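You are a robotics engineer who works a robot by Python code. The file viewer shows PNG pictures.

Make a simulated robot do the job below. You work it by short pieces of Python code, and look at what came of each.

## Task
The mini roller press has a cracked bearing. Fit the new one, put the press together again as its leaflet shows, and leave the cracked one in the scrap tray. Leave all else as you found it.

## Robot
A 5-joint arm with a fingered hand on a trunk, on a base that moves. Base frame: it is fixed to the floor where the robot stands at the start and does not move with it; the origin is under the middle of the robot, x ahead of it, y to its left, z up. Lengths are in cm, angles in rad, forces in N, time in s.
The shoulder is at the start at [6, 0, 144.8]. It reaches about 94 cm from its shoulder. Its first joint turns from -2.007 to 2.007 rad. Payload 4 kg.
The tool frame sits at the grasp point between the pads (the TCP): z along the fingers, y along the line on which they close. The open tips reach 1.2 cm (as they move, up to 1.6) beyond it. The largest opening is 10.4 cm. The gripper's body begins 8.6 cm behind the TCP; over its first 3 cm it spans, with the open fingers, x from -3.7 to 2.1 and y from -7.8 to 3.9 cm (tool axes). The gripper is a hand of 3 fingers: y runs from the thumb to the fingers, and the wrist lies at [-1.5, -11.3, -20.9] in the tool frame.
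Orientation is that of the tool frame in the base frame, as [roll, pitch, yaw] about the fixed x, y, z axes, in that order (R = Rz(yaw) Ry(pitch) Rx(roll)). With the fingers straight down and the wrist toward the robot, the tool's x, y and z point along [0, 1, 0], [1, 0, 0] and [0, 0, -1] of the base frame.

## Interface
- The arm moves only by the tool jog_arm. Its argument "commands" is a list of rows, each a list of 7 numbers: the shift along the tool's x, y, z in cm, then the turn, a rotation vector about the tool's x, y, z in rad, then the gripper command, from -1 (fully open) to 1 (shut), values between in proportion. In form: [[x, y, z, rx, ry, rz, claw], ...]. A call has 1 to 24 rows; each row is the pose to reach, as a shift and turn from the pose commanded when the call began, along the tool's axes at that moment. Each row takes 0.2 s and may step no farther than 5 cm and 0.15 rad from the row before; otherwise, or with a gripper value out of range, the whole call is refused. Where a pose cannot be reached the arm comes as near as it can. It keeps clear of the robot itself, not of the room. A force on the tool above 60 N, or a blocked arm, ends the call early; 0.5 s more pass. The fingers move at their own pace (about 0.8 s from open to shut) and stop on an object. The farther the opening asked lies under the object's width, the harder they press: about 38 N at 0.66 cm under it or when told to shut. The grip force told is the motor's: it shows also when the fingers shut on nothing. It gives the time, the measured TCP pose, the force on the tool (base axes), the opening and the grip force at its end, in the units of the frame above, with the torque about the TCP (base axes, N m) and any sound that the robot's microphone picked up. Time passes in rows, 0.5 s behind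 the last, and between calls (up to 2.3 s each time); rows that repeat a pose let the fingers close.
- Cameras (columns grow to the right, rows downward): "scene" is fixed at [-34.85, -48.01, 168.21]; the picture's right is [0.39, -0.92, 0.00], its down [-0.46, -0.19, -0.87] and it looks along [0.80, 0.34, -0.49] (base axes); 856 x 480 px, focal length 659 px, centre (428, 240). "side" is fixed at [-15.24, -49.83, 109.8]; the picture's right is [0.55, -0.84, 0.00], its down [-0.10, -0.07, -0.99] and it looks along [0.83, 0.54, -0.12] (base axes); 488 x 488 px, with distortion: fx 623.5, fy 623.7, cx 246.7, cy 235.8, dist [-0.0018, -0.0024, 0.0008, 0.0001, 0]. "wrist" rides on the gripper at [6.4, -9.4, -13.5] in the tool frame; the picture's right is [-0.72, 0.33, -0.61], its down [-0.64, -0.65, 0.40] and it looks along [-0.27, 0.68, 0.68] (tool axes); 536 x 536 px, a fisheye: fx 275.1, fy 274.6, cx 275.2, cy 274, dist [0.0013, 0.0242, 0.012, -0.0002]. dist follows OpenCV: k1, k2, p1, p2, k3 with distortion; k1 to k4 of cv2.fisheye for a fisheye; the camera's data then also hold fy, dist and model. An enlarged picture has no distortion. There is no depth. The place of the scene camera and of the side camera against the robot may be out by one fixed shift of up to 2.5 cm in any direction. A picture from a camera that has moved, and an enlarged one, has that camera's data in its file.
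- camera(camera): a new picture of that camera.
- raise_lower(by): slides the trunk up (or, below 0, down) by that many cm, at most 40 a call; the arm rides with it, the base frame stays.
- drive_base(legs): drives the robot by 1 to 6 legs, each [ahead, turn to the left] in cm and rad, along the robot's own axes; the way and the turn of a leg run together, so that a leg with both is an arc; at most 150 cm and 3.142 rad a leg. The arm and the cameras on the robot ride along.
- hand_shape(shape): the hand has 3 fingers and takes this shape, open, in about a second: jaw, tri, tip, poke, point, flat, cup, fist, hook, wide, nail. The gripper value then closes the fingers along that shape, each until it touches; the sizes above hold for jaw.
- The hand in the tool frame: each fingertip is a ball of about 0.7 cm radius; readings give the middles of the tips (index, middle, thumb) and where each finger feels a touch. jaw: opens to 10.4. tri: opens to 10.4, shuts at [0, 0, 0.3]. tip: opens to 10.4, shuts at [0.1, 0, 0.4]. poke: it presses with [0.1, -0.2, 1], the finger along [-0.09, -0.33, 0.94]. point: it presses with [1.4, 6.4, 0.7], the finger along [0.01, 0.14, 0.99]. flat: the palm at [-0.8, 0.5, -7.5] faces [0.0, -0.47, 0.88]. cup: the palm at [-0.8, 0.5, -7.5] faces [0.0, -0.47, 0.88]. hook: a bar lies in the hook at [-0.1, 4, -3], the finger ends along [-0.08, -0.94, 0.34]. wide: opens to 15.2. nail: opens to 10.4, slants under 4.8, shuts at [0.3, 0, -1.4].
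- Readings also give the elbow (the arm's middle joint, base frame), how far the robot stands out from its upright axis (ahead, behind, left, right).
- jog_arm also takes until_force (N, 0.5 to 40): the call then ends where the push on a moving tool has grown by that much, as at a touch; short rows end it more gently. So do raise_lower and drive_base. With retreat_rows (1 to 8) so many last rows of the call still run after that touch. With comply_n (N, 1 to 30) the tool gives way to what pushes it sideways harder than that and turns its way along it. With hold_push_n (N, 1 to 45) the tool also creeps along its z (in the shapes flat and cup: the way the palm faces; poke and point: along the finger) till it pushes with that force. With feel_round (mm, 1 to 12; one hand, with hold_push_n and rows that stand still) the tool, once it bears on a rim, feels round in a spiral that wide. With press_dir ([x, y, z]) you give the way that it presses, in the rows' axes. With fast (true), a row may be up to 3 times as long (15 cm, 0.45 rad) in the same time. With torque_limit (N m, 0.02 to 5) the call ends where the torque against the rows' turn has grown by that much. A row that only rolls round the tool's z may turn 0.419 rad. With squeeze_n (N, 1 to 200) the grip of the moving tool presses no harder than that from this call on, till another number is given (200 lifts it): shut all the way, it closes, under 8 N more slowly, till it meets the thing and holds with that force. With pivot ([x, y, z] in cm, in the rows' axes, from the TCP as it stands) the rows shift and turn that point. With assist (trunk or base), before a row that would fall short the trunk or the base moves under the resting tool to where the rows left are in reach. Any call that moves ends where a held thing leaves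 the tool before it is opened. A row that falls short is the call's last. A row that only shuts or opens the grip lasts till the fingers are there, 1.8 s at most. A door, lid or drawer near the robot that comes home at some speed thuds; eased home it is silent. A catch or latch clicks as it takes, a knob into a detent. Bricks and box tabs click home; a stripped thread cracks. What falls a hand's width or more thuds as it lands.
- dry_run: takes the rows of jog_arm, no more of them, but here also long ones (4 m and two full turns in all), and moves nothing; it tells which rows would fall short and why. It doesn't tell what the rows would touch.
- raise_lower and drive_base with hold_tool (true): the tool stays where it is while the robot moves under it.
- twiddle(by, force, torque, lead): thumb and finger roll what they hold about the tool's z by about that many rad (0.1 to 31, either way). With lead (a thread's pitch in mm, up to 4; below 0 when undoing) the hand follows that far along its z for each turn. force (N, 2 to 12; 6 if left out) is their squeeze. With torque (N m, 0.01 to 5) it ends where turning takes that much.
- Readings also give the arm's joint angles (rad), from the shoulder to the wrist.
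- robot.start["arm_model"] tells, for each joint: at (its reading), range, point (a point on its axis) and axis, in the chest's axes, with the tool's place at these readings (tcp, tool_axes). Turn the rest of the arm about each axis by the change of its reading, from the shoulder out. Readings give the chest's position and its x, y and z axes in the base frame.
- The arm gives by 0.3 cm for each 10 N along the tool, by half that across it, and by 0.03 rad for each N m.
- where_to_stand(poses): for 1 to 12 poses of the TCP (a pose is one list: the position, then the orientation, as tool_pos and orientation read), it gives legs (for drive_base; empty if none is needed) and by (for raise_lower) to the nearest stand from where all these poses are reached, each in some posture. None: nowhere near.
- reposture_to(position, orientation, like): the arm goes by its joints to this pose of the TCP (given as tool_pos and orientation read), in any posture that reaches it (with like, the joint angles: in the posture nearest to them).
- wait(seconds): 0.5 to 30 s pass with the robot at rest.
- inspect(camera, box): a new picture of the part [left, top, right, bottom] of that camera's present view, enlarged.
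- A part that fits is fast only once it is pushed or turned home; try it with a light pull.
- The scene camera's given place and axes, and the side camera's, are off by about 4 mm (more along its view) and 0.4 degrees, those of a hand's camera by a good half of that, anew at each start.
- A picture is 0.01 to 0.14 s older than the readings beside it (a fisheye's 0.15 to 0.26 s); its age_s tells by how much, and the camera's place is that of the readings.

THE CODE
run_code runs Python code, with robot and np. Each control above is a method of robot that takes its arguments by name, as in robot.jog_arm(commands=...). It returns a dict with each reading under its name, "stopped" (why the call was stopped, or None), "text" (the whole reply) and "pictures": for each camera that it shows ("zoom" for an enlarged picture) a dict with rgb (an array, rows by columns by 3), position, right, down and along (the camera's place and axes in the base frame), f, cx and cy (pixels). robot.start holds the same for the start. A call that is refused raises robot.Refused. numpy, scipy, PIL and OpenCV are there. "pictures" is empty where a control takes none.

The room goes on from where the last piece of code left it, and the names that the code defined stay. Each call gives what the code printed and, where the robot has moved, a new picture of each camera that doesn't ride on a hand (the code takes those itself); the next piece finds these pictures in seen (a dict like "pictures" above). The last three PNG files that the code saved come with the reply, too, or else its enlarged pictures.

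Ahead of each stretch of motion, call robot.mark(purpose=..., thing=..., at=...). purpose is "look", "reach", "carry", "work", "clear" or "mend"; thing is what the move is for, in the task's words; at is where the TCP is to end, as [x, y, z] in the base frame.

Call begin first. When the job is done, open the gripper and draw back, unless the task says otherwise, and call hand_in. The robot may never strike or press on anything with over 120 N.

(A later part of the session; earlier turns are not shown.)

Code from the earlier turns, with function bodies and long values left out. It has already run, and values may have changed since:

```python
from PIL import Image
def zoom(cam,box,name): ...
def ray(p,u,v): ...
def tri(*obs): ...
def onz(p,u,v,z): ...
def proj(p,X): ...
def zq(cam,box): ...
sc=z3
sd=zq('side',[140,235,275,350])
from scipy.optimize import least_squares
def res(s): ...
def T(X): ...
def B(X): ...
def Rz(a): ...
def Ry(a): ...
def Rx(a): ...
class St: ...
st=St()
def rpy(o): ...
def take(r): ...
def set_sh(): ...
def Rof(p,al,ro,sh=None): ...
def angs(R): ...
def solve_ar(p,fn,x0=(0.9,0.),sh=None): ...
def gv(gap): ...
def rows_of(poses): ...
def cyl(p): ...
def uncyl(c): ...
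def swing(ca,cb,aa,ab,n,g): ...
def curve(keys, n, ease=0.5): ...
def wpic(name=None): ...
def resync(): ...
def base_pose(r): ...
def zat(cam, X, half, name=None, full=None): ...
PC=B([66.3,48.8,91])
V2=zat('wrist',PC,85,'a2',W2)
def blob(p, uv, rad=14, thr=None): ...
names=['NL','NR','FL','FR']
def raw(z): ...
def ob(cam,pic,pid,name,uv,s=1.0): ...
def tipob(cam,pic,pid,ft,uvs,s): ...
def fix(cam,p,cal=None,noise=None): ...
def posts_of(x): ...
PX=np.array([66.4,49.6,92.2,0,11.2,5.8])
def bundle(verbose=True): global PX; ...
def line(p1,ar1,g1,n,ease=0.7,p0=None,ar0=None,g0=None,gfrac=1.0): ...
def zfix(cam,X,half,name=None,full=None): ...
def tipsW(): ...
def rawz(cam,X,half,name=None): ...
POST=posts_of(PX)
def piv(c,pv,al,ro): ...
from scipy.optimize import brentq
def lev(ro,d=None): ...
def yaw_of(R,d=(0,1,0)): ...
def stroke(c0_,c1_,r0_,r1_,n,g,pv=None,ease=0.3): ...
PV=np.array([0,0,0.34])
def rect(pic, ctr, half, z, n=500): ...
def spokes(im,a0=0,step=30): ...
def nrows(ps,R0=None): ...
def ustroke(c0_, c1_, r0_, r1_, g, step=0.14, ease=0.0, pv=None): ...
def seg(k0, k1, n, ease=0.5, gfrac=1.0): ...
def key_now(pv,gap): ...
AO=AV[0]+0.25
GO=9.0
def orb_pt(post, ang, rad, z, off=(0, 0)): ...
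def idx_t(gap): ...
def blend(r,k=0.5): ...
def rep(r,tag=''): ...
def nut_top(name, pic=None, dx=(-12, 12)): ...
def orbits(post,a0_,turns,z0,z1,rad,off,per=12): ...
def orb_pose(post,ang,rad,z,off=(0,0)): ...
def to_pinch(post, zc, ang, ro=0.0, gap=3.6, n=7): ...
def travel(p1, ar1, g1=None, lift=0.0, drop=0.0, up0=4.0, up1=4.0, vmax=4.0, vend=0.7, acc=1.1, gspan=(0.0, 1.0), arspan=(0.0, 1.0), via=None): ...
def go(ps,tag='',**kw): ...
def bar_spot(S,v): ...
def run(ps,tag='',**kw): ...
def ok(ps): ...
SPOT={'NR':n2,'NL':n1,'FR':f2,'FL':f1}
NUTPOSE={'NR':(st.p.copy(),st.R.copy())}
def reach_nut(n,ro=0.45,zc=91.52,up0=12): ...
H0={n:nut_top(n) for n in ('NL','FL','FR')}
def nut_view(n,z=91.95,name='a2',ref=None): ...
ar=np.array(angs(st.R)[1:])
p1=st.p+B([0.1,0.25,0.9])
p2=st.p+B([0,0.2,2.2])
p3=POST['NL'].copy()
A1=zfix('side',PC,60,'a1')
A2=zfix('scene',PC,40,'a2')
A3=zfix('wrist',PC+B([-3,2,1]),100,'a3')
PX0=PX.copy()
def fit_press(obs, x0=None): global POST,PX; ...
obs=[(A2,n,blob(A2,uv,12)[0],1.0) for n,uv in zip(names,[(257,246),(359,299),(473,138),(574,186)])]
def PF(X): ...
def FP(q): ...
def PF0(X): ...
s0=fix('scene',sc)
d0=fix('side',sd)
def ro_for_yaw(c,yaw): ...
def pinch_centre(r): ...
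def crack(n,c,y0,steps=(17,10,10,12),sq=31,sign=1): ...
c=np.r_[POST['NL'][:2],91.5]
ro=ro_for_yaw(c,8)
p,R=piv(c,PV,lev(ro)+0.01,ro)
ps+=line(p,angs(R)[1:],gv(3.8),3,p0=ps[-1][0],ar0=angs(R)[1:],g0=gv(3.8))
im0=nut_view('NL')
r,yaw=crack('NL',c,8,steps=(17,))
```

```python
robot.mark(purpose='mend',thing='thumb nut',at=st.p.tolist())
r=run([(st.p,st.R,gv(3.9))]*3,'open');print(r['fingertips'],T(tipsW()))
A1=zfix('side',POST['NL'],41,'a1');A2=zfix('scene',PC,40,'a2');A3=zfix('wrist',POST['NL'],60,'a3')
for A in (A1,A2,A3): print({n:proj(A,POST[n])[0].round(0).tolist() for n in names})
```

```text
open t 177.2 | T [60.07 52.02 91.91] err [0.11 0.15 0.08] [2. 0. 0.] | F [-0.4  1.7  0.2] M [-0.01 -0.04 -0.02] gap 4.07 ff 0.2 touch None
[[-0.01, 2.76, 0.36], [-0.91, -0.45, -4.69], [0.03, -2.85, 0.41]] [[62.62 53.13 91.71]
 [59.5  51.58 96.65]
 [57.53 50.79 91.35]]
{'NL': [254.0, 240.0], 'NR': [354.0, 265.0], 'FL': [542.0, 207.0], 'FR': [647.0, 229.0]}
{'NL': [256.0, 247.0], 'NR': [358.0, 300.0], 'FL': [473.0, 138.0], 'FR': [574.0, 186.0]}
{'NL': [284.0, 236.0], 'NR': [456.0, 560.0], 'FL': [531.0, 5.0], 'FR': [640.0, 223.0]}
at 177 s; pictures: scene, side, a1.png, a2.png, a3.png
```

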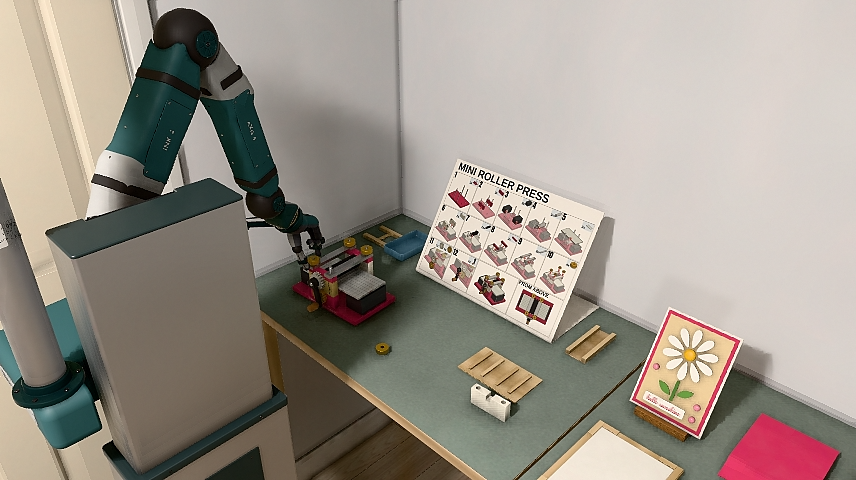

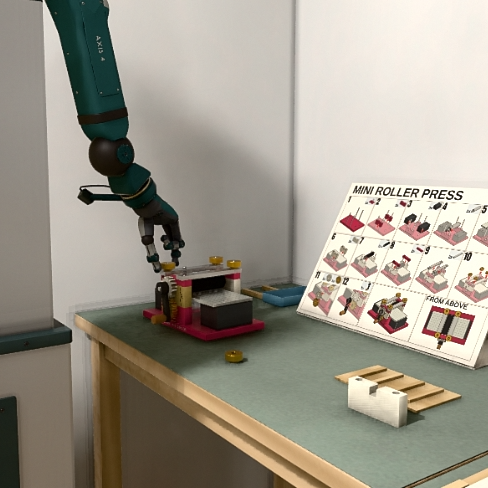

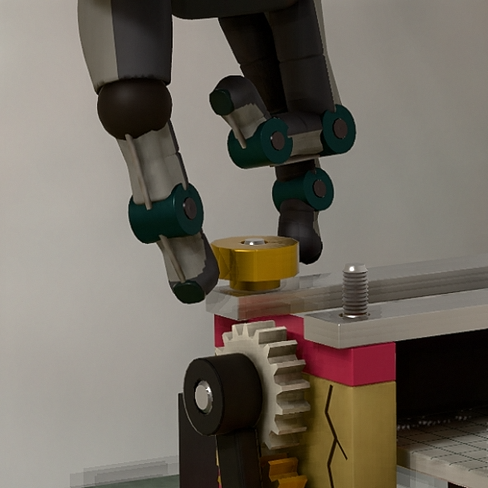

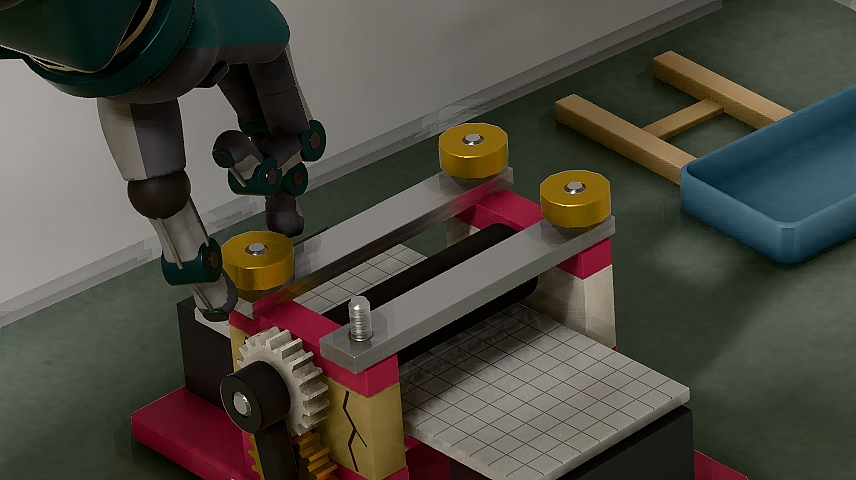

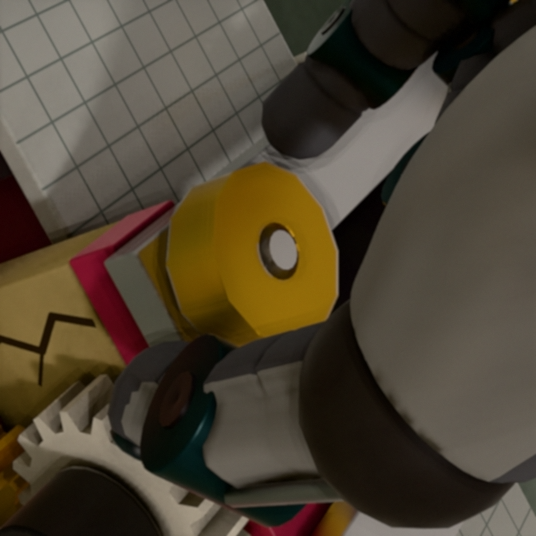

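```python
def thumb_bad(r):
    t=r['fingertips'][2];return abs(t[0])>0.62 or t[2]<0.08 or t[1]>-1.35
def biased(c,yaw,b):
    y=np.radians(yaw);return c+B([-np.sin(y)*b,np.cos(y)*b,0])
def crack(n,c,y0,steps=(13,8,8,12),sq=34,sign=1,bias=-0.15):
    robot.mark(purpose='work',thing='thumb nut',at=st.p.tolist())
    r=run([(st.p,st.R,1.0)],'grip',squeeze_n=15)
    r=run([(st.p,st.R,1.0)],'grip',squeeze_n=sq);print(r['fingertips'],'pinch-post',T(pinch_centre(r)-POST[n]))
    yaw=y0;good=not(abs(r['fingertips'][2][0])>0.3 or r['stopped'])
    for s in steps:
        if not good: break
        c0_=biased(c,yaw,bias);r0_=ro_for_yaw(c,yaw);yaw+=sign*s;r1_=ro_for_yaw(c,yaw)
        r=run(ustroke(c0_,biased(c,yaw,bias),r0_,r1_,1.0,step=0.1),'step %d'%yaw);print(r['fingertips'])
        k=0
        while abs(r['fingertips'][2][0])>0.3 and k<4 and not thumb_bad(r) and not r['stopped']:
            r=robot.wait(seconds=0.6);take(r);k+=1;print('   wait M',T(r['wrist_torque']).round(2),'F',T(r['mean force']).round(1),r['fingertips'][2],r['finger_force'])
        good=not(thumb_bad(r) or r['stopped'] or abs(r['fingertips'][2][0])>0.45)
    if not good: r=run([(st.p,st.R,gv(3.9))]*2,'let go')
    return r,yaw,good
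st.p=st.p+0.7*(st.mp-st.p)
c=np.r_[POST['NL'][:2],91.42]+B([-0.05,-0.05,0]);y0=24;ro=ro_for_yaw(c,y0);p,R=piv(biased(c,y0,-0.15),PV,lev(ro)+0.01,ro)
robot.mark(purpose='reach',thing='thumb nut',at=p.tolist())
r=run(line(p,angs(R)[1:],gv(3.5),2),'down');print(r['fingertips'],T(tipsW()))
r,yaw,good=crack('NL',c,y0,steps=(13,8));print(good)
Image.fromarray(np.hstack([im0,nut_view('NL'),spokes(rect(zfix('wrist',POST['NL'],45),POST['NL'],1.8,91.95,400),0)])).save('a2.png')
```

```text
down t 178.1 | T [59.98 51.6  91.71] err [ 0.02 -0.08 -0.05] [-0. -7. -0.] | F [-1.2 -0.3  2. ] M [-0.02 -0.02  0.01] gap 3.33 ff 0.1 touch [[0.29, 2.53, 1.21], None, None]
[[-0.02, 2.34, 0.32], [-0.93, -0.4, -4.85], [-0.04, -2.31, 0.33]] [[62.16 52.48 91.51]
 [59.47 51.16 96.62]
 [57.92 50.59 91.27]]
grip t 179.6 | T [60.03 51.67 91.66] err [ 0.04  0.03 -0.04] [-1. -7.  1.] | F [1.  0.4 2.9] M [ 0.01 -0.07 -0.01] gap 2.18 ff 15.2 touch [[0.13, 1.53, 0.5], None, [0.04, -1.24, 0.28]]
grip t 180.4 | T [59.99 51.66 91.67] err [-0.    0.02 -0.01] [-1. -6.  1.] | F [ 1.3 -0.2  3.1] M [ 0.05 -0.08  0.03] gap 1.84 ff 33.9 touch [[0.0, 1.43, 0.53], None, [0.04, -1.33, 0.38]]
[[-0.03, 1.81, 0.45], [-0.82, -0.34, -5.85], [0.03, -1.51, 0.27]] pinch-post [ 0.18 -0.14 -0.69]
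step 37 t 181.7 | T [59.88 51.37 91.82] err [-0.07 -0.36  0.08] [-1.  1. -6.] | F [ 2.8 -2.   2.2] M [ 0.    0.05 -0.14] gap 1.75 ff 34.0 touch [[0.01, 1.5, 0.4], None, [0.31, -1.09, 0.29]]
[[-0.03, 1.81, 0.45], [-0.85, -0.25, -5.85], [0.45, -1.47, 0.18]]
   wait M [-0.02  0.05 -0.17] F [ 1.7 -3.   1.4] [0.45, -1.47, 0.18] 33.8
   wait M [ 0.01  0.03 -0.16] F [ 1.9 -2.8  1.3] [0.45, -1.47, 0.18] 33.8
   wait M [ 0.   0.  -0.2] F [ 1.2 -1.8  0.9] [0.31, -1.53, 0.22] 33.9
   wait M [-0.    0.01 -0.23] F [ 0.4 -0.9  0.2] [0.31, -1.53, 0.22] 34.2
step 45 t 185.4 | T [59.93 51.44 91.63] err [ 0.   -0.32 -0.09] [ 0.  8. -9.] | F [ 1.2 -1.   1.5] M [ 0.07 -0.01 -0.26] gap 1.82 ff 33.7 touch [[0.12, 1.49, 0.44], None, [0.09, -1.07, 0.32]]
[[-0.03, 1.81, 0.45], [-0.85, -0.25, -5.85], [0.16, -1.46, 0.2]]
True
at 186 s; pictures: scene, side, a2.png
```

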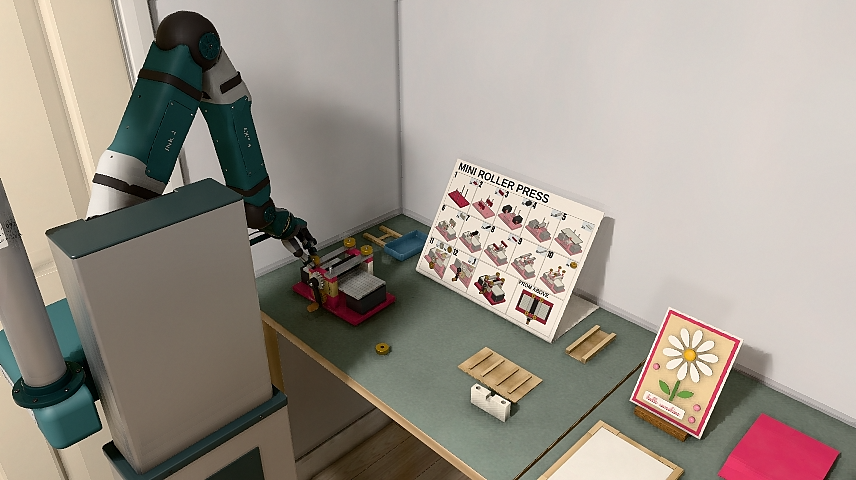

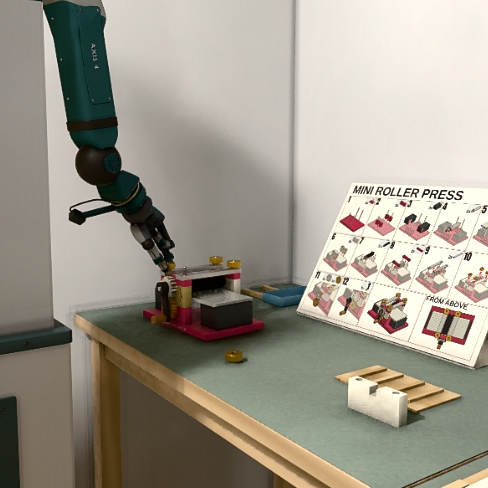

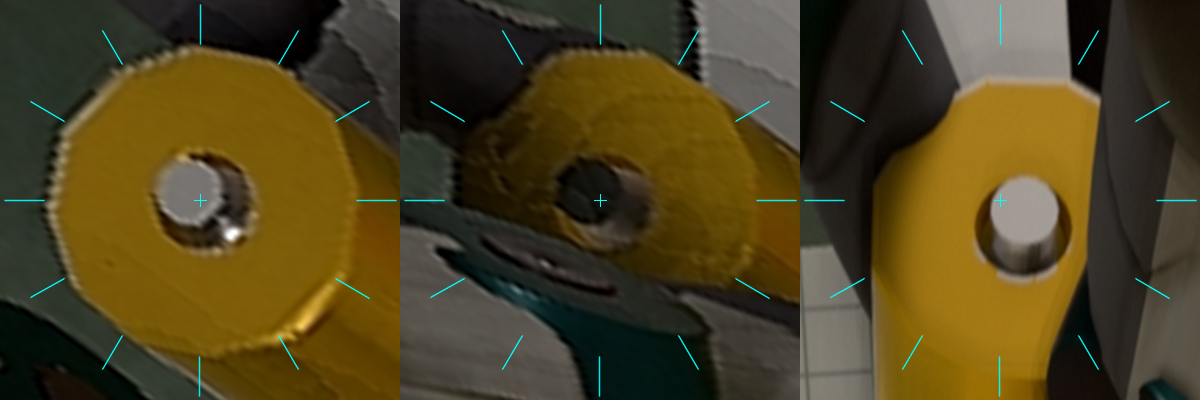

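```python
def steps_on(c,yaw,steps,sign=1,bias=-0.15):
    good=True
    for s in steps:
        c0_=biased(c,yaw,bias);r0_=ro_for_yaw(c,yaw);yaw+=sign*s;r1_=ro_for_yaw(c,yaw)
        r=run(ustroke(c0_,biased(c,yaw,bias),r0_,r1_,1.0,step=0.1),'step %d'%yaw);print(r['fingertips'])
        k=0
        while abs(r['fingertips'][2][0])>0.3 and k<4 and not thumb_bad(r) and not r['stopped']:
            r=robot.wait(seconds=0.6);take(r);k+=1;print('   wait M',T(r['wrist_torque']).round(2),'F',T(r['mean force']).round(1),r['fingertips'][2],r['finger_force'])
        good=not(thumb_bad(r) or r['stopped'] or abs(r['fingertips'][2][0])>0.45)
        if not good: r=run([(st.p,st.R,gv(3.9))]*2,'let go');break
    return r,yaw,good
r,yaw,good=steps_on(c,yaw,(8,7));print(good)
Image.fromarray(np.hstack([im0,nut_view('NL')])).save('a2.png');A1=zfix('side',POST['NL'],41,'a1')
```

```text
step 53 t 189.2 | T [60.03 51.86 91.76] err [0.14 0.07 0.06] [ 3.  6. -3.] | F [ 3.6 -6.3  0.1] M [ 0.03  0.04 -0.03] gap 1.76 ff 33.6 touch [[0.14, 1.25, 0.3], None, [-0.25, -1.38, 0.28]]
[[0.17, 1.63, 0.29], [-0.85, -0.25, -5.85], [-0.26, -1.83, 0.26]]
step 60 t 190.3 | T [59.93 51.76 91.76] err [ 0.08 -0.06  0.1 ] [-1.  5. -4.] | F [ 3.6 -4.6  2.4] M [-0.1   0.1  -0.04] gap 1.7 ff 34.1 touch [[0.03, 1.35, 0.31], None, [0.03, -1.34, 0.31]]
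[[-0.06, 1.56, 0.33], [-0.85, -0.25, -5.85], [-0.01, -1.72, 0.31]]
True
at 191 s; pictures: scene, side, a2.png, a1.png
```

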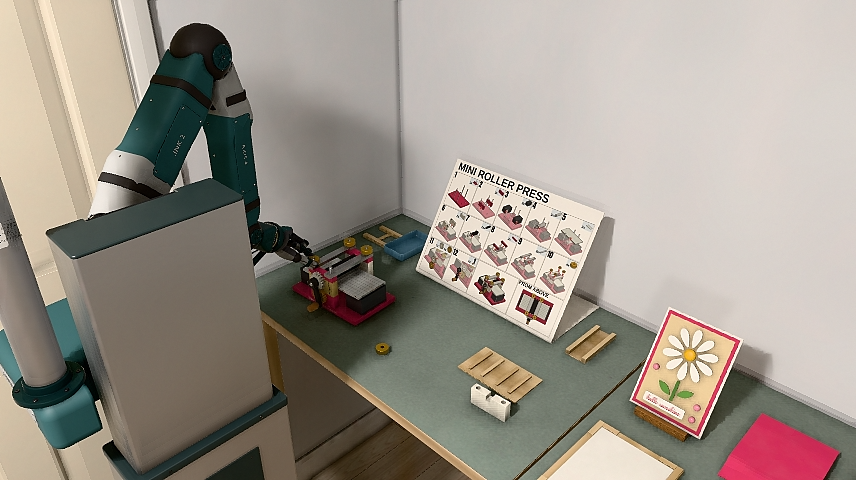

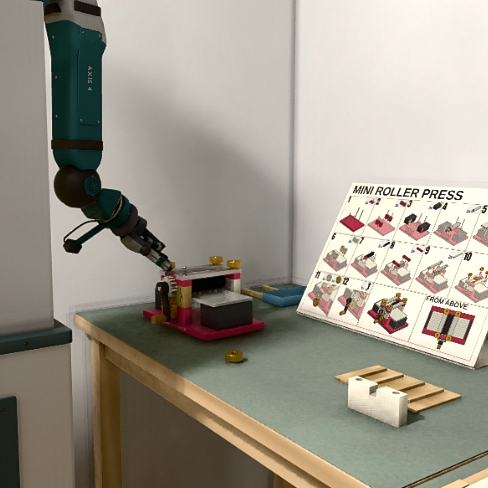

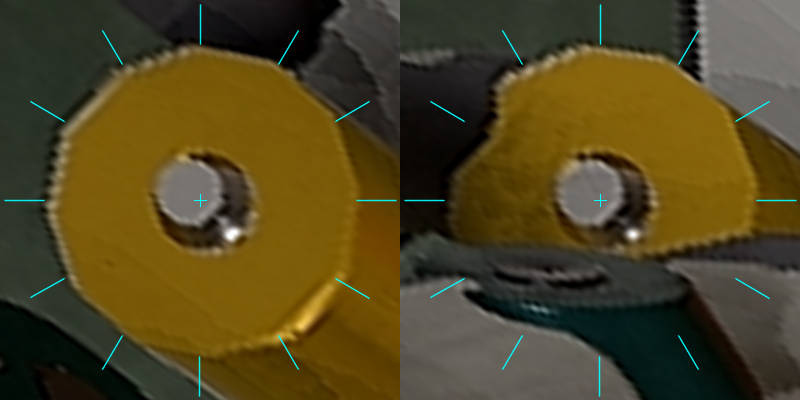

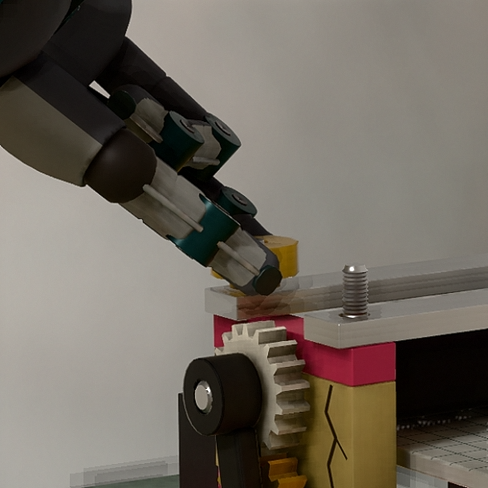

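```python
def to_orbit(post,z=91.66,n=9):
    i0=st.p+st.R@idx_t(3.8);d=post[:2]-st.sh[:2];a0_=np.arctan2(d[1],d[0]);de=i0[:2]-post[:2];ang=np.arctan2(de[1],de[0])-a0_
    _,al,ro=angs(st.R);n=max(5,int(np.ceil(np.hypot(ro,AO-al)/0.125)));out=[(st.p+[0,0,0.1],st.R,gv(3.8))]
    for t in np.linspace(0,1,n+1)[1:]:
        g=3.8+(GO-3.8)*t**1.6;q=orb_pt(post,ang,np.hypot(*de)+(2.3-np.hypot(*de))*t**2,i0[2]+(z-i0[2])*t+0.3*np.sin(np.pi*t))
        p,R=piv(q,idx_t(g),al+(AO-al)*t,ro*(1-t));out.append((p,R,gv(g)))
    return out,ang
def spin(n,ang,turns,z0,z1,rad=(1.3,1.42),off=(-0.1,-0.03),per=12):
    post=POST[n];ps,a=orbits(post,ang,turns,z0,z1,rad,off,per)
    ps[-1]=orb_pose(post,a,(1.7,1.85),z1,off)
    r=run(ps,'spin');return r,a
post=POST['NL'];robot.mark(purpose='work',thing='thumb nut',at=post.tolist())
ps,ang=to_orbit(post);print(nrows(ps),ang)
r=run(ps,'toorbit');print(T(tipsW()[0]-post));h=nut_top('NL');print(H0['NL'],h)
r,ang=spin('NL',ang,2,91.62,91.72)
A1=zfix('side',POST['NL'],41,'a1');print(nut_top('NL',A1))
```

```text
0.12223842212241291 0.739956105560679
toorbit t 195.1 | T [56.37 52.57 93.37] err [-0.1   0.08  0.06] [ 1.  5. -7.] | F [-0.5  0.   0.9] M [-0.01  0.01 -0.01] gap 9.02 ff 0.0 touch None
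[ 1.17  1.96 -0.33]
[90.799, 90.821] [90.803, 90.83]
spin t 200.3 | T [56.13 52.03 93.4 ] err [ 0.11 -0.03  0.03] [-1.  1. -1.] | F [1.7 1.3 1.8] M [ 0.05 -0.07  0.03] gap 9.38 ff 0.0 touch [[-0.25, 5.0, 0.43], None, None]
[90.959, 90.981]
at 200 s; pictures: scene, side, a1.png
```

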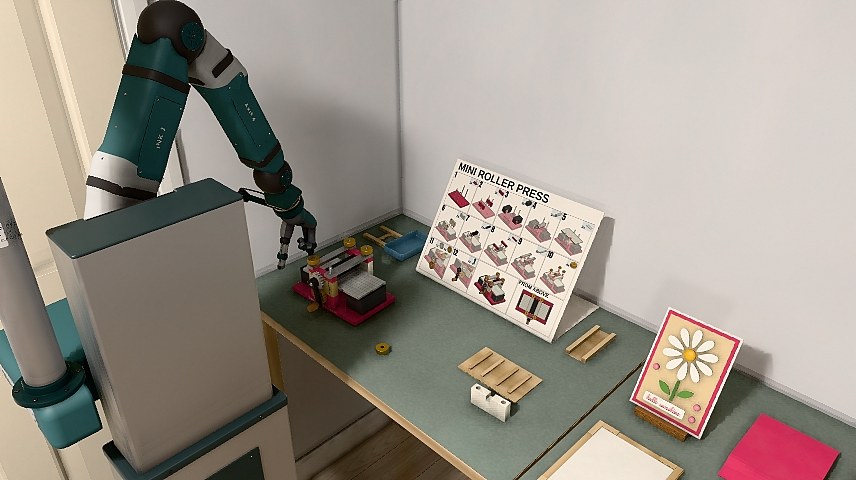

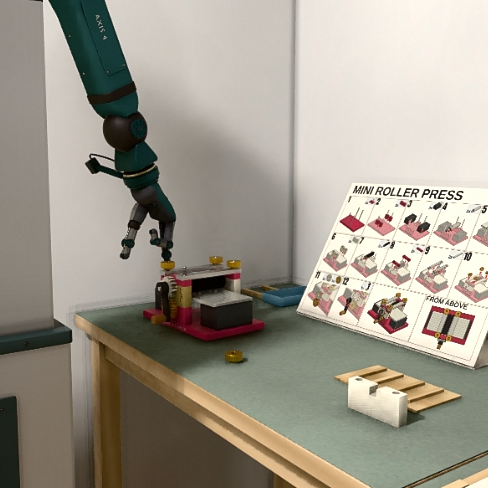

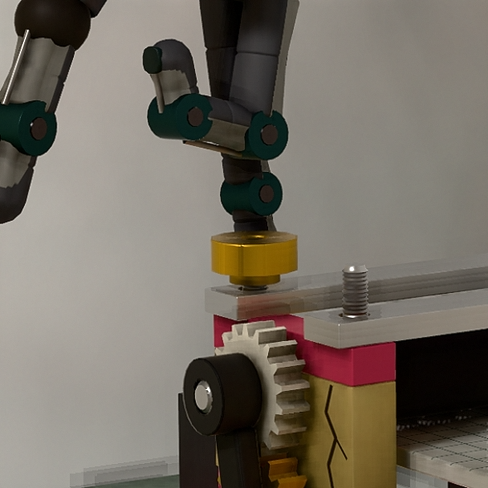

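```python
def rise(n,pic=None):
    h=np.array(nut_top(n,pic))-np.array(H0[n]);return h
h=0.16
for k,rad in enumerate([(1.05,1.42),(1.3,1.28)]):
    r,ang=spin('NL',ang,2,91.55+h,91.68+h,rad=rad);hh=rise('NL');h=float(hh.mean());print(rad,hh)
    if h>0.48: break
A1=zfix('side',POST['NL'],41,'a1')
```

```text
spin t 208.1 | T [56.13 52.18 93.48] err [ 0.12  0.12 -0.01] [-2.  3.  0.] | F [ 1.3  1.6 -0.8] M [ 0.09 -0.03  0.04] gap 9.09 ff 0.1 touch [[-0.4, 5.05, 0.5], None, None]
(1.05, 1.42) [0.31 0.3 ]
spin t 213.6 | T [56.04 52.09 93.52] err [ 0.02  0.03 -0.11] [-2.  3.  4.] | F [ 3.2  1.5 -0.8] M [ 0.04 -0.    0.05] gap 9.07 ff 0.0 touch [[-0.23, 5.03, 0.37], None, None]
(1.3, 1.28) [0.45 0.45]
at 214 s; pictures: scene, side, a1.png
```

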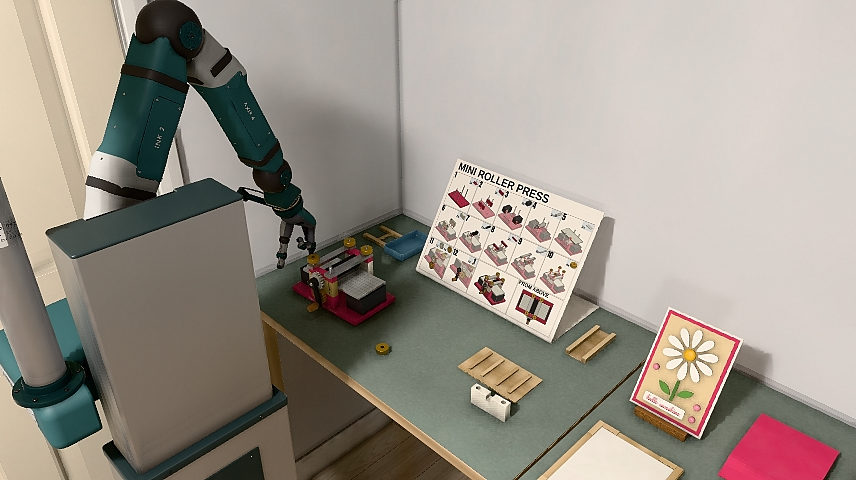

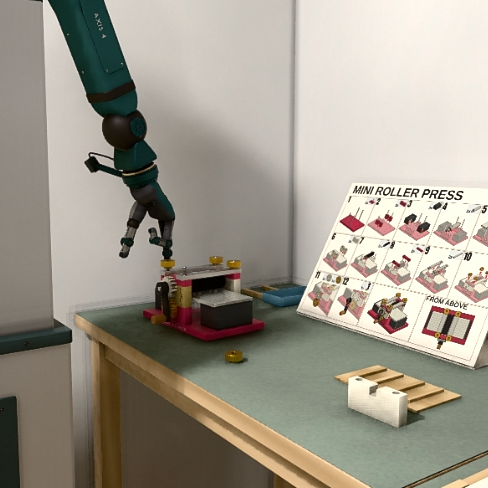

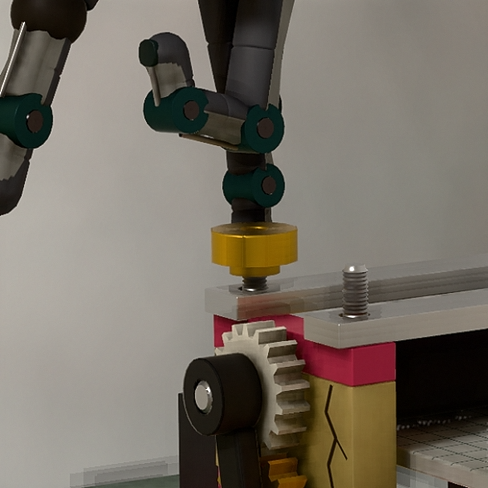

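```python
def lift_nut(n,ang):
    post=POST[n]
    robot.mark(purpose='reach',thing='thumb nut',at=(post+[0,0,0.4]).tolist())
    r=run(to_pinch(post,92.07,ang,n=6),'topinch');print(T(tipsW()))
    r=run([(st.p,st.R,1.0)],'grip',squeeze_n=12);print(r['fingertips'],'pinch-post',T(pinch_centre(r)-post))
    AN=np.array(angs(st.R)[1:]);z0=st.p[2]
    robot.mark(purpose='carry',thing='thumb nut',at=B([*SPOT[n],81.35]).tolist())
    r=run(line(st.p+[0,0,0.6],AN,1.0,2,ease=0),'lift',until_force=4)
    return (not r['stopped']) and r['contact_force'][2]>-2.5,AN
def set_nut(n,AN,z=81.32):
    tgt=B([*SPOT[n],z+0.35])
    ps=travel(tgt,AN,lift=1.0,drop=1.0,up0=4,up1=10);assert ok(ps)
    r=go(ps,'carry')
    r=run(line(st.p-[0,0,0.6],AN,1.0,3,ease=0),'touch',until_force=2.0);print(r['fingertips'],T(tipsW()))
    NUTPOSE[n]=(st.p.copy(),st.R.copy());return r
r,ang=spin('NL',ang,(4*np.pi-ang%(2*np.pi))/(2*np.pi),92.0,92.06);print(rise('NL'))
free,AN=lift_nut('NL',ang);print(free)
if free:
    set_nut('NL',AN)
    A1=zfix('side',st.p,41,'a1')
```

```text
spin t 221.3 | T [56.45 51.28 93.68] err [-0.15 -0.15 -0.03] [-2. -1.  3.] | F [1.5 1.6 0.9] M [ 0.04 -0.07  0.04] gap 9.18 ff 0.1 touch [[-0.08, 5.03, 0.24], None, None]
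[0.5 0.5]
topinch t 223.2 | T [59.98 51.86 92.48] err [0.02 0.04 0.07] [ 3. -3. -1.] | F [ 0.2 -0.3  0. ] M [-0.    0.01  0.01] gap 3.83 ff 8.0 touch None
[[62.03 52.39 92.27]
 [59.47 50.85 97.33]
 [57.86 51.48 92.15]]
grip t 224.1 | T [59.94 51.86 92.47] err [-0.03  0.02  0.03] [ 1.  0. -1.] | F [-0.1  0.2 -0.1] M [-0.02 -0.02  0.01] gap 2.75 ff 2.4 touch [None, None, [-0.26, -1.23, 0.24]]
[[0.13, 2.38, 0.38], [-0.89, -0.5, -4.68], [0.02, -1.88, 0.34]] pinch-post [0.21 0.17 0.12]
lift t 225.1 | T [59.93 51.92 93.01] err [-0.03  0.07 -0.05] [0. 0. 0.] | F [-1.   0.  -0.9] M [-0.01  0.03  0.  ] gap 2.42 ff 11.9 touch [[-0.05, 1.45, 0.32], None, [-0.06, -1.05, 0.23]]
True
carry t 228.0 | T [62.2  32.99 81.81] err [-0.04  0.08  0.14] [-1.  4. -0.] | F [ 0.2  0.1 -0.1] M [-0.04 -0.01  0.  ] gap 2.35 ff 11.6 touch [[-0.21, 1.51, 0.18], None, [-0.2, -1.07, 0.35]]
touch t 229.3 | T [62.25 32.91 81.31] err [0. 0. 0.] [0. 0. 0.] | F [ 0.1 -0.1  1.3] M [-0.    0.01  0.02] gap 2.35 ff 12.5 touch [[-0.14, 1.39, 0.26], None, [-0.19, -1.04, 0.29]]
    stopped in row 3: the force on the tool changed by as much as was asked; the commanded pose now lies on the row's line, as far along as the tool got
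[[-0.03, 1.74, 0.41], [-0.82, -0.24, -5.88], [-0.02, -1.67, 0.26]] [[63.97 32.52 80.99]
 [61.56 32.22 87.17]
 [60.63 33.23 80.96]]
at 229 s; pictures: scene, side, a1.png
```

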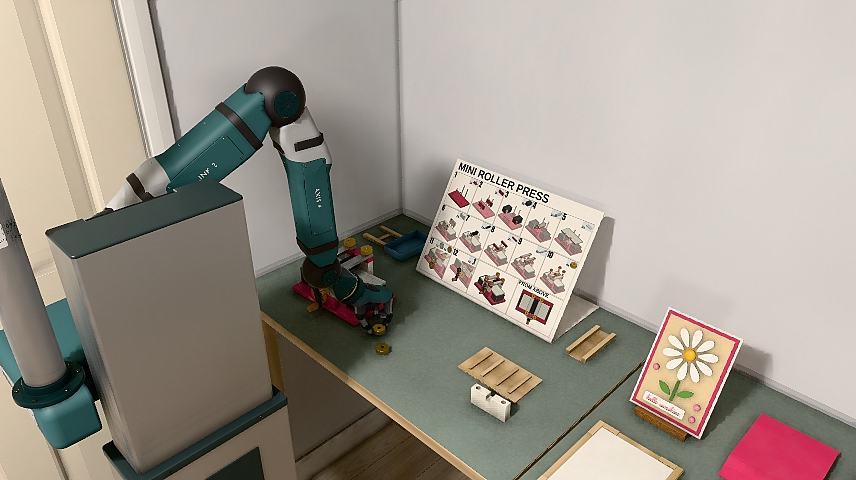

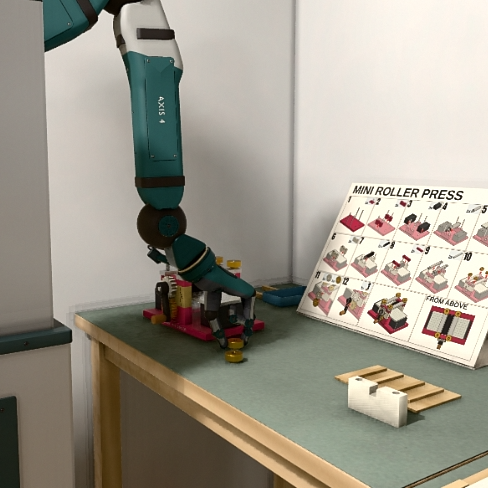

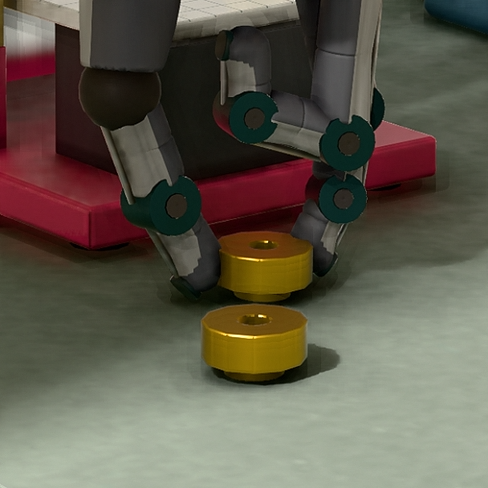

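```python
robot.mark(purpose='clear',thing='thumb nut',at=(st.p+[0,0,2]).tolist())
r=run([(st.p,st.R,gv(3.9))],'open')
def settle(p,R,g,tol=0.13):
    # one small correction if the arm landed off
    e=st.mp-p
    if np.linalg.norm(e)>tol:
        st.p=st.p+0.6*(st.mp-st.p);return run([(p,R,g)],'trim')
def reach_nut2(n,y0,zc=91.45,dpitch=0.03,bias=-0.15):
    c=np.r_[POST[n][:2],zc];ro=ro_for_yaw(c,y0);p,R=piv(biased(c,y0,bias),PV,lev(ro)+dpitch,ro)
    robot.mark(purpose='reach',thing='thumb nut',at=p.tolist())
    ps=travel(p+[0,0,0.3],angs(R)[1:],gv(3.7),lift=1.5,drop=1.5,up0=14,up1=3,arspan=(0.2,0.9));assert ok(ps)
    r=go(ps,'reach '+n);st.p=st.p+0.5*(st.mp-st.p)
    r=run([(p,R,gv(3.7))],'down');print(r['fingertips'],T(tipsW()),'mid-post',T(pinch_centre(r)-POST[n]));return c
H0['FL']=nut_top('FL');H0['FR']=nut_top('FR');print(H0)
c=reach_nut2('FL',24)
im0=nut_view('FL');Image.fromarray(im0).save('a2.png')
A1=zfix('side',POST['FL'],41,'a1');A3=zfix('wrist',POST['FL'],60,'a3');print(proj(A3,POST['FL']),proj(A1,POST['FL']))
```

```text
open t 230.6 | T [62.31 32.89 81.33] err [ 0.06 -0.02  0.02] [0. 0. 0.] | F [0.5 0.  1.9] M [0.   0.04 0.03] gap 4.14 ff 0.1 touch [None, None, [0.43, -3.19, 1.25]]
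{'NL': [90.799, 90.821], 'FL': [94.035, 90.862], 'FR': [90.846, 90.838]}
reach FL t 233.6 | T [71.11 52.46 92.14] err [-0.15  0.08  0.05] [ 1. -6.  3.] | F [ 0.5  0.2 -0.7] M [-0.02 -0.01 -0.04] gap 3.93 ff 0.0 touch None
down t 234.2 | T [71.2  52.43 91.86] err [-0.06  0.05  0.07] [-1. -6. -1.] | F [-1.5  0.8  4. ] M [-0.02  0.2  -0.05] gap 3.96 ff 0.0 touch [None, None, [0.42, -3.04, 1.19]]
[[0.05, 2.63, 0.35], [-0.87, -0.37, -4.67], [0.14, -2.66, 0.29]] [[73.62 53.49 91.58]
 [70.76 52.18 96.6 ]
 [68.74 51.44 91.47]] mid-post [-0.05 -0.   -0.48]
[[281.86 234.87]] [[250.15 243.11]]
at 235 s; pictures: scene, side, a2.png, a1.png, a3.png
```

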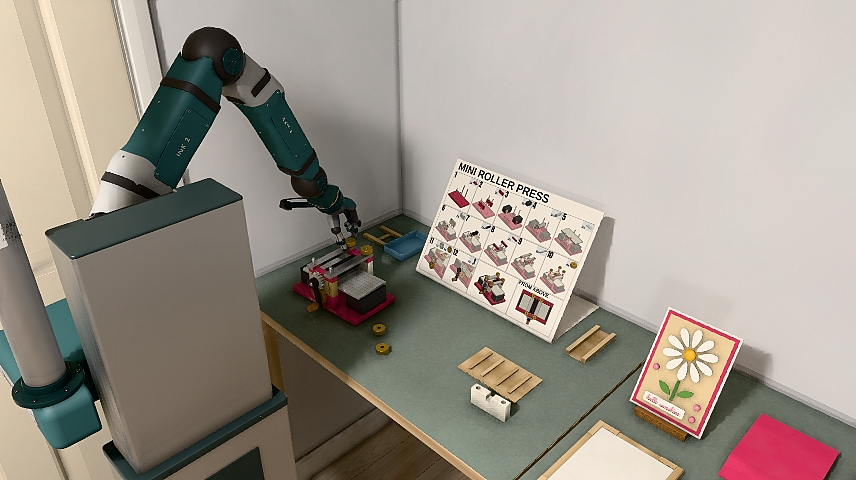

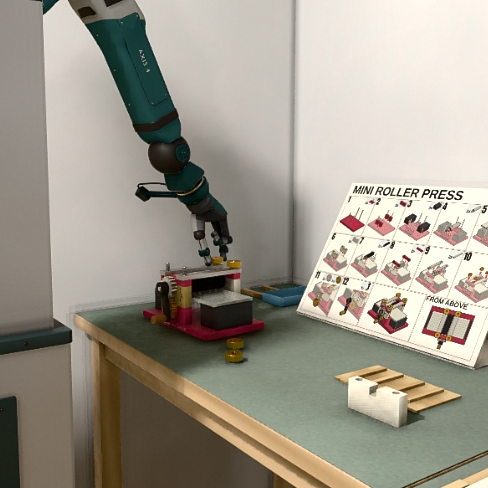

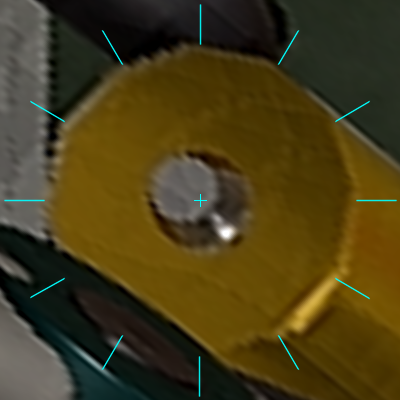

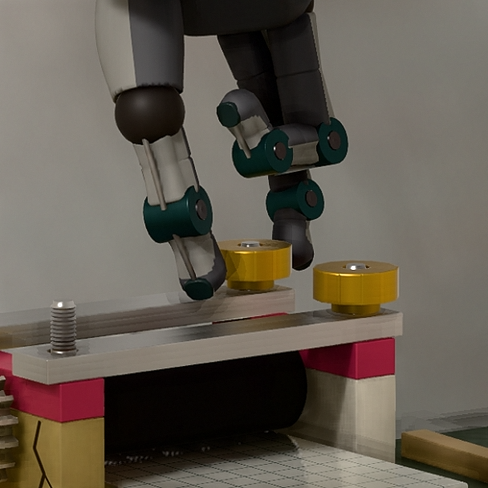

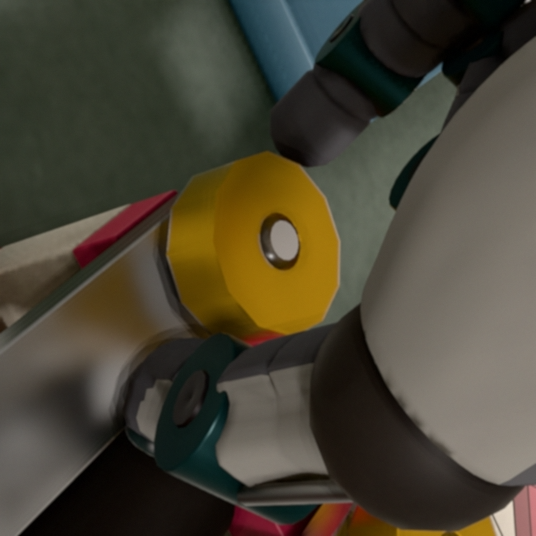

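```python
st.p=st.p+B([-0.04,0.05,0])
y0=27;ro=ro_for_yaw(c,y0);p,R=piv(biased(c,y0,-0.17),PV,lev(ro)+0.03,ro)
r=run([(p,R,gv(3.3))],'trim')
r,yaw,good=crack('FL',c,y0,steps=(12,8,8));print(good,yaw)
Image.fromarray(np.hstack([im0,nut_view('FL'),spokes(rect(zfix('wrist',POST['FL'],45),POST['FL'],1.8,91.95,400),0)])).save('a2.png')
```

```text
trim t 238.1 | T [71.3  52.23 91.82] err [ 0.03 -0.14  0.04] [-1. -2.  1.] | F [-0.9 -0.9  0.3] M [-0.02  0.02 -0.03] gap 3.09 ff 0.0 touch [[0.06, 1.26, 0.22], None, [0.01, -1.36, 0.28]]
grip t 239.3 | T [71.24 52.3  91.78] err [-0.04 -0.01 -0.02] [-1. -1.  1.] | F [ 0.4 -1.3  0.3] M [-0.04 -0.01  0.07] gap 2.35 ff 7.4 touch [[0.0, 1.23, 0.33], None, [-0.1, -1.48, 0.49]]
grip t 240.0 | T [71.26 52.26 91.78] err [-0.01 -0.04 -0.01] [-0. -1.  0.] | F [ 0.3 -1.7  1.1] M [-0.06  0.01 -0.01] gap 2.3 ff 24.8 touch [[0.06, 1.23, 0.3], None, [-0.05, -1.5, 0.42]]
[[0.16, 1.76, 0.36], [-0.84, -0.21, -5.75], [-0.09, -1.85, 0.37]] pinch-post [ 0.01 -0.26 -0.59]
step 39 t 241.3 | T [71.33 52.11 91.83] err [ 0.1  -0.34  0.07] [-3.  6. -5.] | F [-0.5 -3.9  3.1] M [-0.07  0.17 -0.16] gap 2.1 ff 34.3 touch [[0.21, 1.34, 0.29], None, [0.16, -1.24, 0.26]]
[[0.04, 1.75, 0.27], [-0.82, -0.2, -5.91], [0.32, -1.65, 0.15]]
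   wait M [-0.04  0.17 -0.19] F [-1.7 -3.7  2.6] [0.36, -1.66, 0.24] 34.1
   wait M [-0.01  0.1  -0.22] F [-1.7 -2.7  2.6] [0.36, -1.66, 0.24] 33.7
   wait M [-0.06  0.07 -0.26] F [-2.2 -1.   2. ] [0.22, -1.64, 0.21] 33.6
step 47 t 244.5 | T [71.15 52.27 91.73] err [-0.05 -0.2  -0.01] [ 3. -2. -9.] | F [-2.8 -1.7  1. ] M [ 0.07 -0.01 -0.23] gap 2.07 ff 34.0 touch [[-0.01, 1.43, 0.28], None, [-0.07, -1.2, 0.3]]
[[0.04, 1.75, 0.27], [-0.82, -0.2, -5.91], [0.04, -1.65, 0.25]]
step 55 t 245.6 | T [71.28 52.64 91.65] err [ 0.12  0.14 -0.05] [ 8. -1. -1.] | F [ 3.1 -5.   0. ] M [ 0.26 -0.09 -0.02] gap 2.06 ff 34.2 touch [[0.18, 1.05, 0.26], None, [-0.48, -1.46, 0.14]]
[[0.2, 1.46, 0.2], [-0.82, -0.2, -5.91], [-0.58, -1.86, 0.19]]
   wait M [ 0.21 -0.08  0.02] F [ 2.5 -5.6  0.1] [-0.51, -1.87, 0.28] 34.0
   wait M [ 0.12 -0.02 -0.01] F [ 3.2 -5.7  1.2] [-0.4, -1.91, 0.32] 34.2
   wait M [0.01 0.   0.01] F [ 2.9 -5.3  1.9] [-0.29, -1.92, 0.29] 33.9
True 55
at 248 s; pictures: scene, side, a2.png
```

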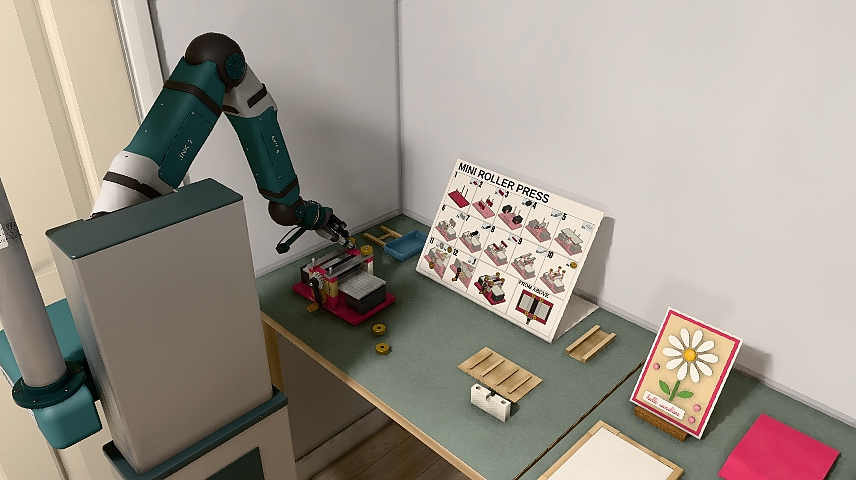

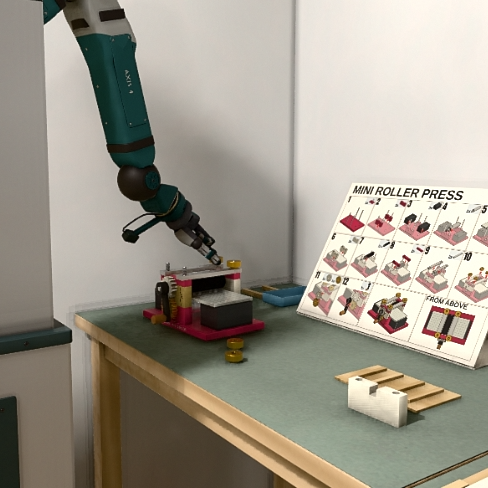

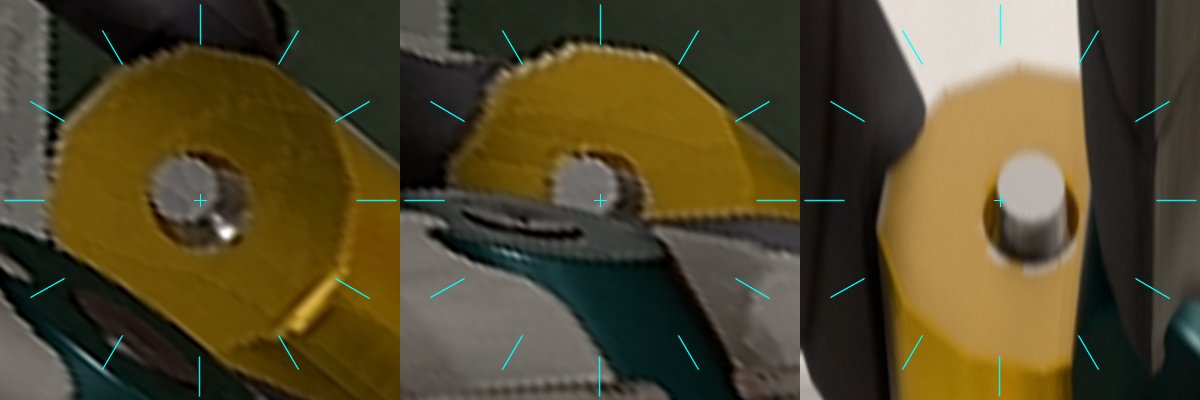

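```python
H0['FL']=[90.858,90.86]
def spin_off(n):
    post=POST[n];robot.mark(purpose='work',thing='thumb nut',at=post.tolist())
    ps,ang=to_orbit(post);r=run(ps,'toorbit');h=0.01
    for k in range(6):
        last=h>0.37
        turns=2 if not last else (4*np.pi-ang%(2*np.pi))/(2*np.pi) if ang%(2*np.pi)>0.05 else 2
        r,ang=spin(n,ang,turns,max(91.62,91.55+h),min(92.06,91.70+h),rad=(1.25,1.38));hh=rise(n);print('   rise',hh)
        if r['stopped'] or abs(hh[0]-hh[1])>0.08 or hh.mean()<h+0.03: return ang,hh.mean(),False
        h=float(hh.mean())
        if h>0.485: return ang,h,True
    return ang,h,False
ang,h,good=spin_off('FL');print(h,good)
A1=zfix('side',POST['FL'],41,'a1')
if good:
    free,AN=lift_nut('FL',ang);print(free)
    if free:
        SPOT['FL']=np.array([70.8,32.2]);set_nut('FL',AN)
        A2=zfix('side',st.p,41,'a2')
```

```text
toorbit t 251.7 | T [67.86 53.28 93.17] err [ 0.03  0.07 -0.14] [ 1. -0. -3.] | F [-0.4  0.  -0.3] M [ 0.   -0.01  0.  ] gap 9.04 ff 0.0 touch None
spin t 257.0 | T [67.26 52.71 93.27] err [-0.08 -0.1  -0.09] [-0. -3. -3.] | F [-0.3  0.2  1. ] M [-0.02  0.    0.03] gap 8.59 ff 0.0 touch None
   rise [0.2 0.2]
spin t 262.6 | T [67.41 52.88 93.59] err [0.07 0.07 0.03] [-0.  6. -1.] | F [ 1.7  1.7 -0.8] M [0.   0.04 0.01] gap 8.9 ff 0.0 touch [[-0.23, 4.76, 0.51], None, None]
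   rise [0.38 0.38]
spin t 267.9 | T [67.9  52.25 93.91] err [0.04 0.14 0.2 ] [-2. -1.  5.] | F [1.6 1.2 0.5] M [ 0.01 -0.02  0.03] gap 9.27 ff 0.1 touch [[-0.15, 4.63, 0.15], None, None]
   rise [0.48 0.51]
0.4959999999999951 True
topinch t 269.9 | T [71.33 52.38 92.29] err [ 0.11 -0.08 -0.12] [-2. -1.  1.] | F [-0.3  0.1  0.5] M [-0.03 -0.   -0.01] gap 4.16 ff 0.1 touch None
[[73.61 52.85 92.08]
 [70.84 51.37 97.06]
 [68.49 51.81 91.88]]
grip t 271.4 | T [71.33 52.41 92.29] err [ 0.06 -0.02 -0.06] [-1. -2. -1.] | F [0.5 0.6 0.2] M [ 0.01  0.01 -0.02] gap 2.06 ff 5.6 touch [[-0.14, 1.24, 0.38], None, [-0.18, -1.55, 0.28]]
[[0.11, 1.7, 0.39], [-0.91, -0.43, -5.28], [-0.04, -1.99, 0.29]] pinch-post [-0.03 -0.05 -0.07]
lift t 272.3 | T [71.35 52.57 93.1 ] err [0.05 0.15 0.18] [-0. -1. -2.] | F [ 0.4 -0.  -0.5] M [ 0.01 -0.03  0.  ] gap 2.1 ff 5.6 touch [[-0.15, 1.26, 0.37], None, [-0.2, -1.48, 0.28]]
True
carry t 275.5 | T [70.73 32.24 81.55] err [-0.07  0.04 -0.12] [-1.  5.  2.] | F [-0.1  0.2 -1.1] M [0. 0. 0.] gap 2.25 ff 5.4 touch [[-0.12, 1.2, 0.39], None, [-0.18, -1.45, 0.23]]
touch t 276.7 | T [70.7  32.2  81.25] err [0. 0. 0.] [0. 0. 0.] | F [-0.4 -1.   0.4] M [0.02 0.03 0.01] gap 2.06 ff 7.0 touch [[-0.08, 1.18, 0.42], None, [0.03, -1.78, 0.57]]
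    stopped in row 3: the force on the tool changed by as much as was asked; the commanded pose now lies on the row's line, as far along as the tool got
[[0.14, 1.67, 0.42], [-0.77, -0.23, -5.9], [0.02, -2.02, 0.39]] [[72.39 32.04 80.91]
 [70.05 31.55 87.13]
 [68.74 32.59 80.76]]
at 277 s; pictures: scene, side, a1.png, a2.png
```

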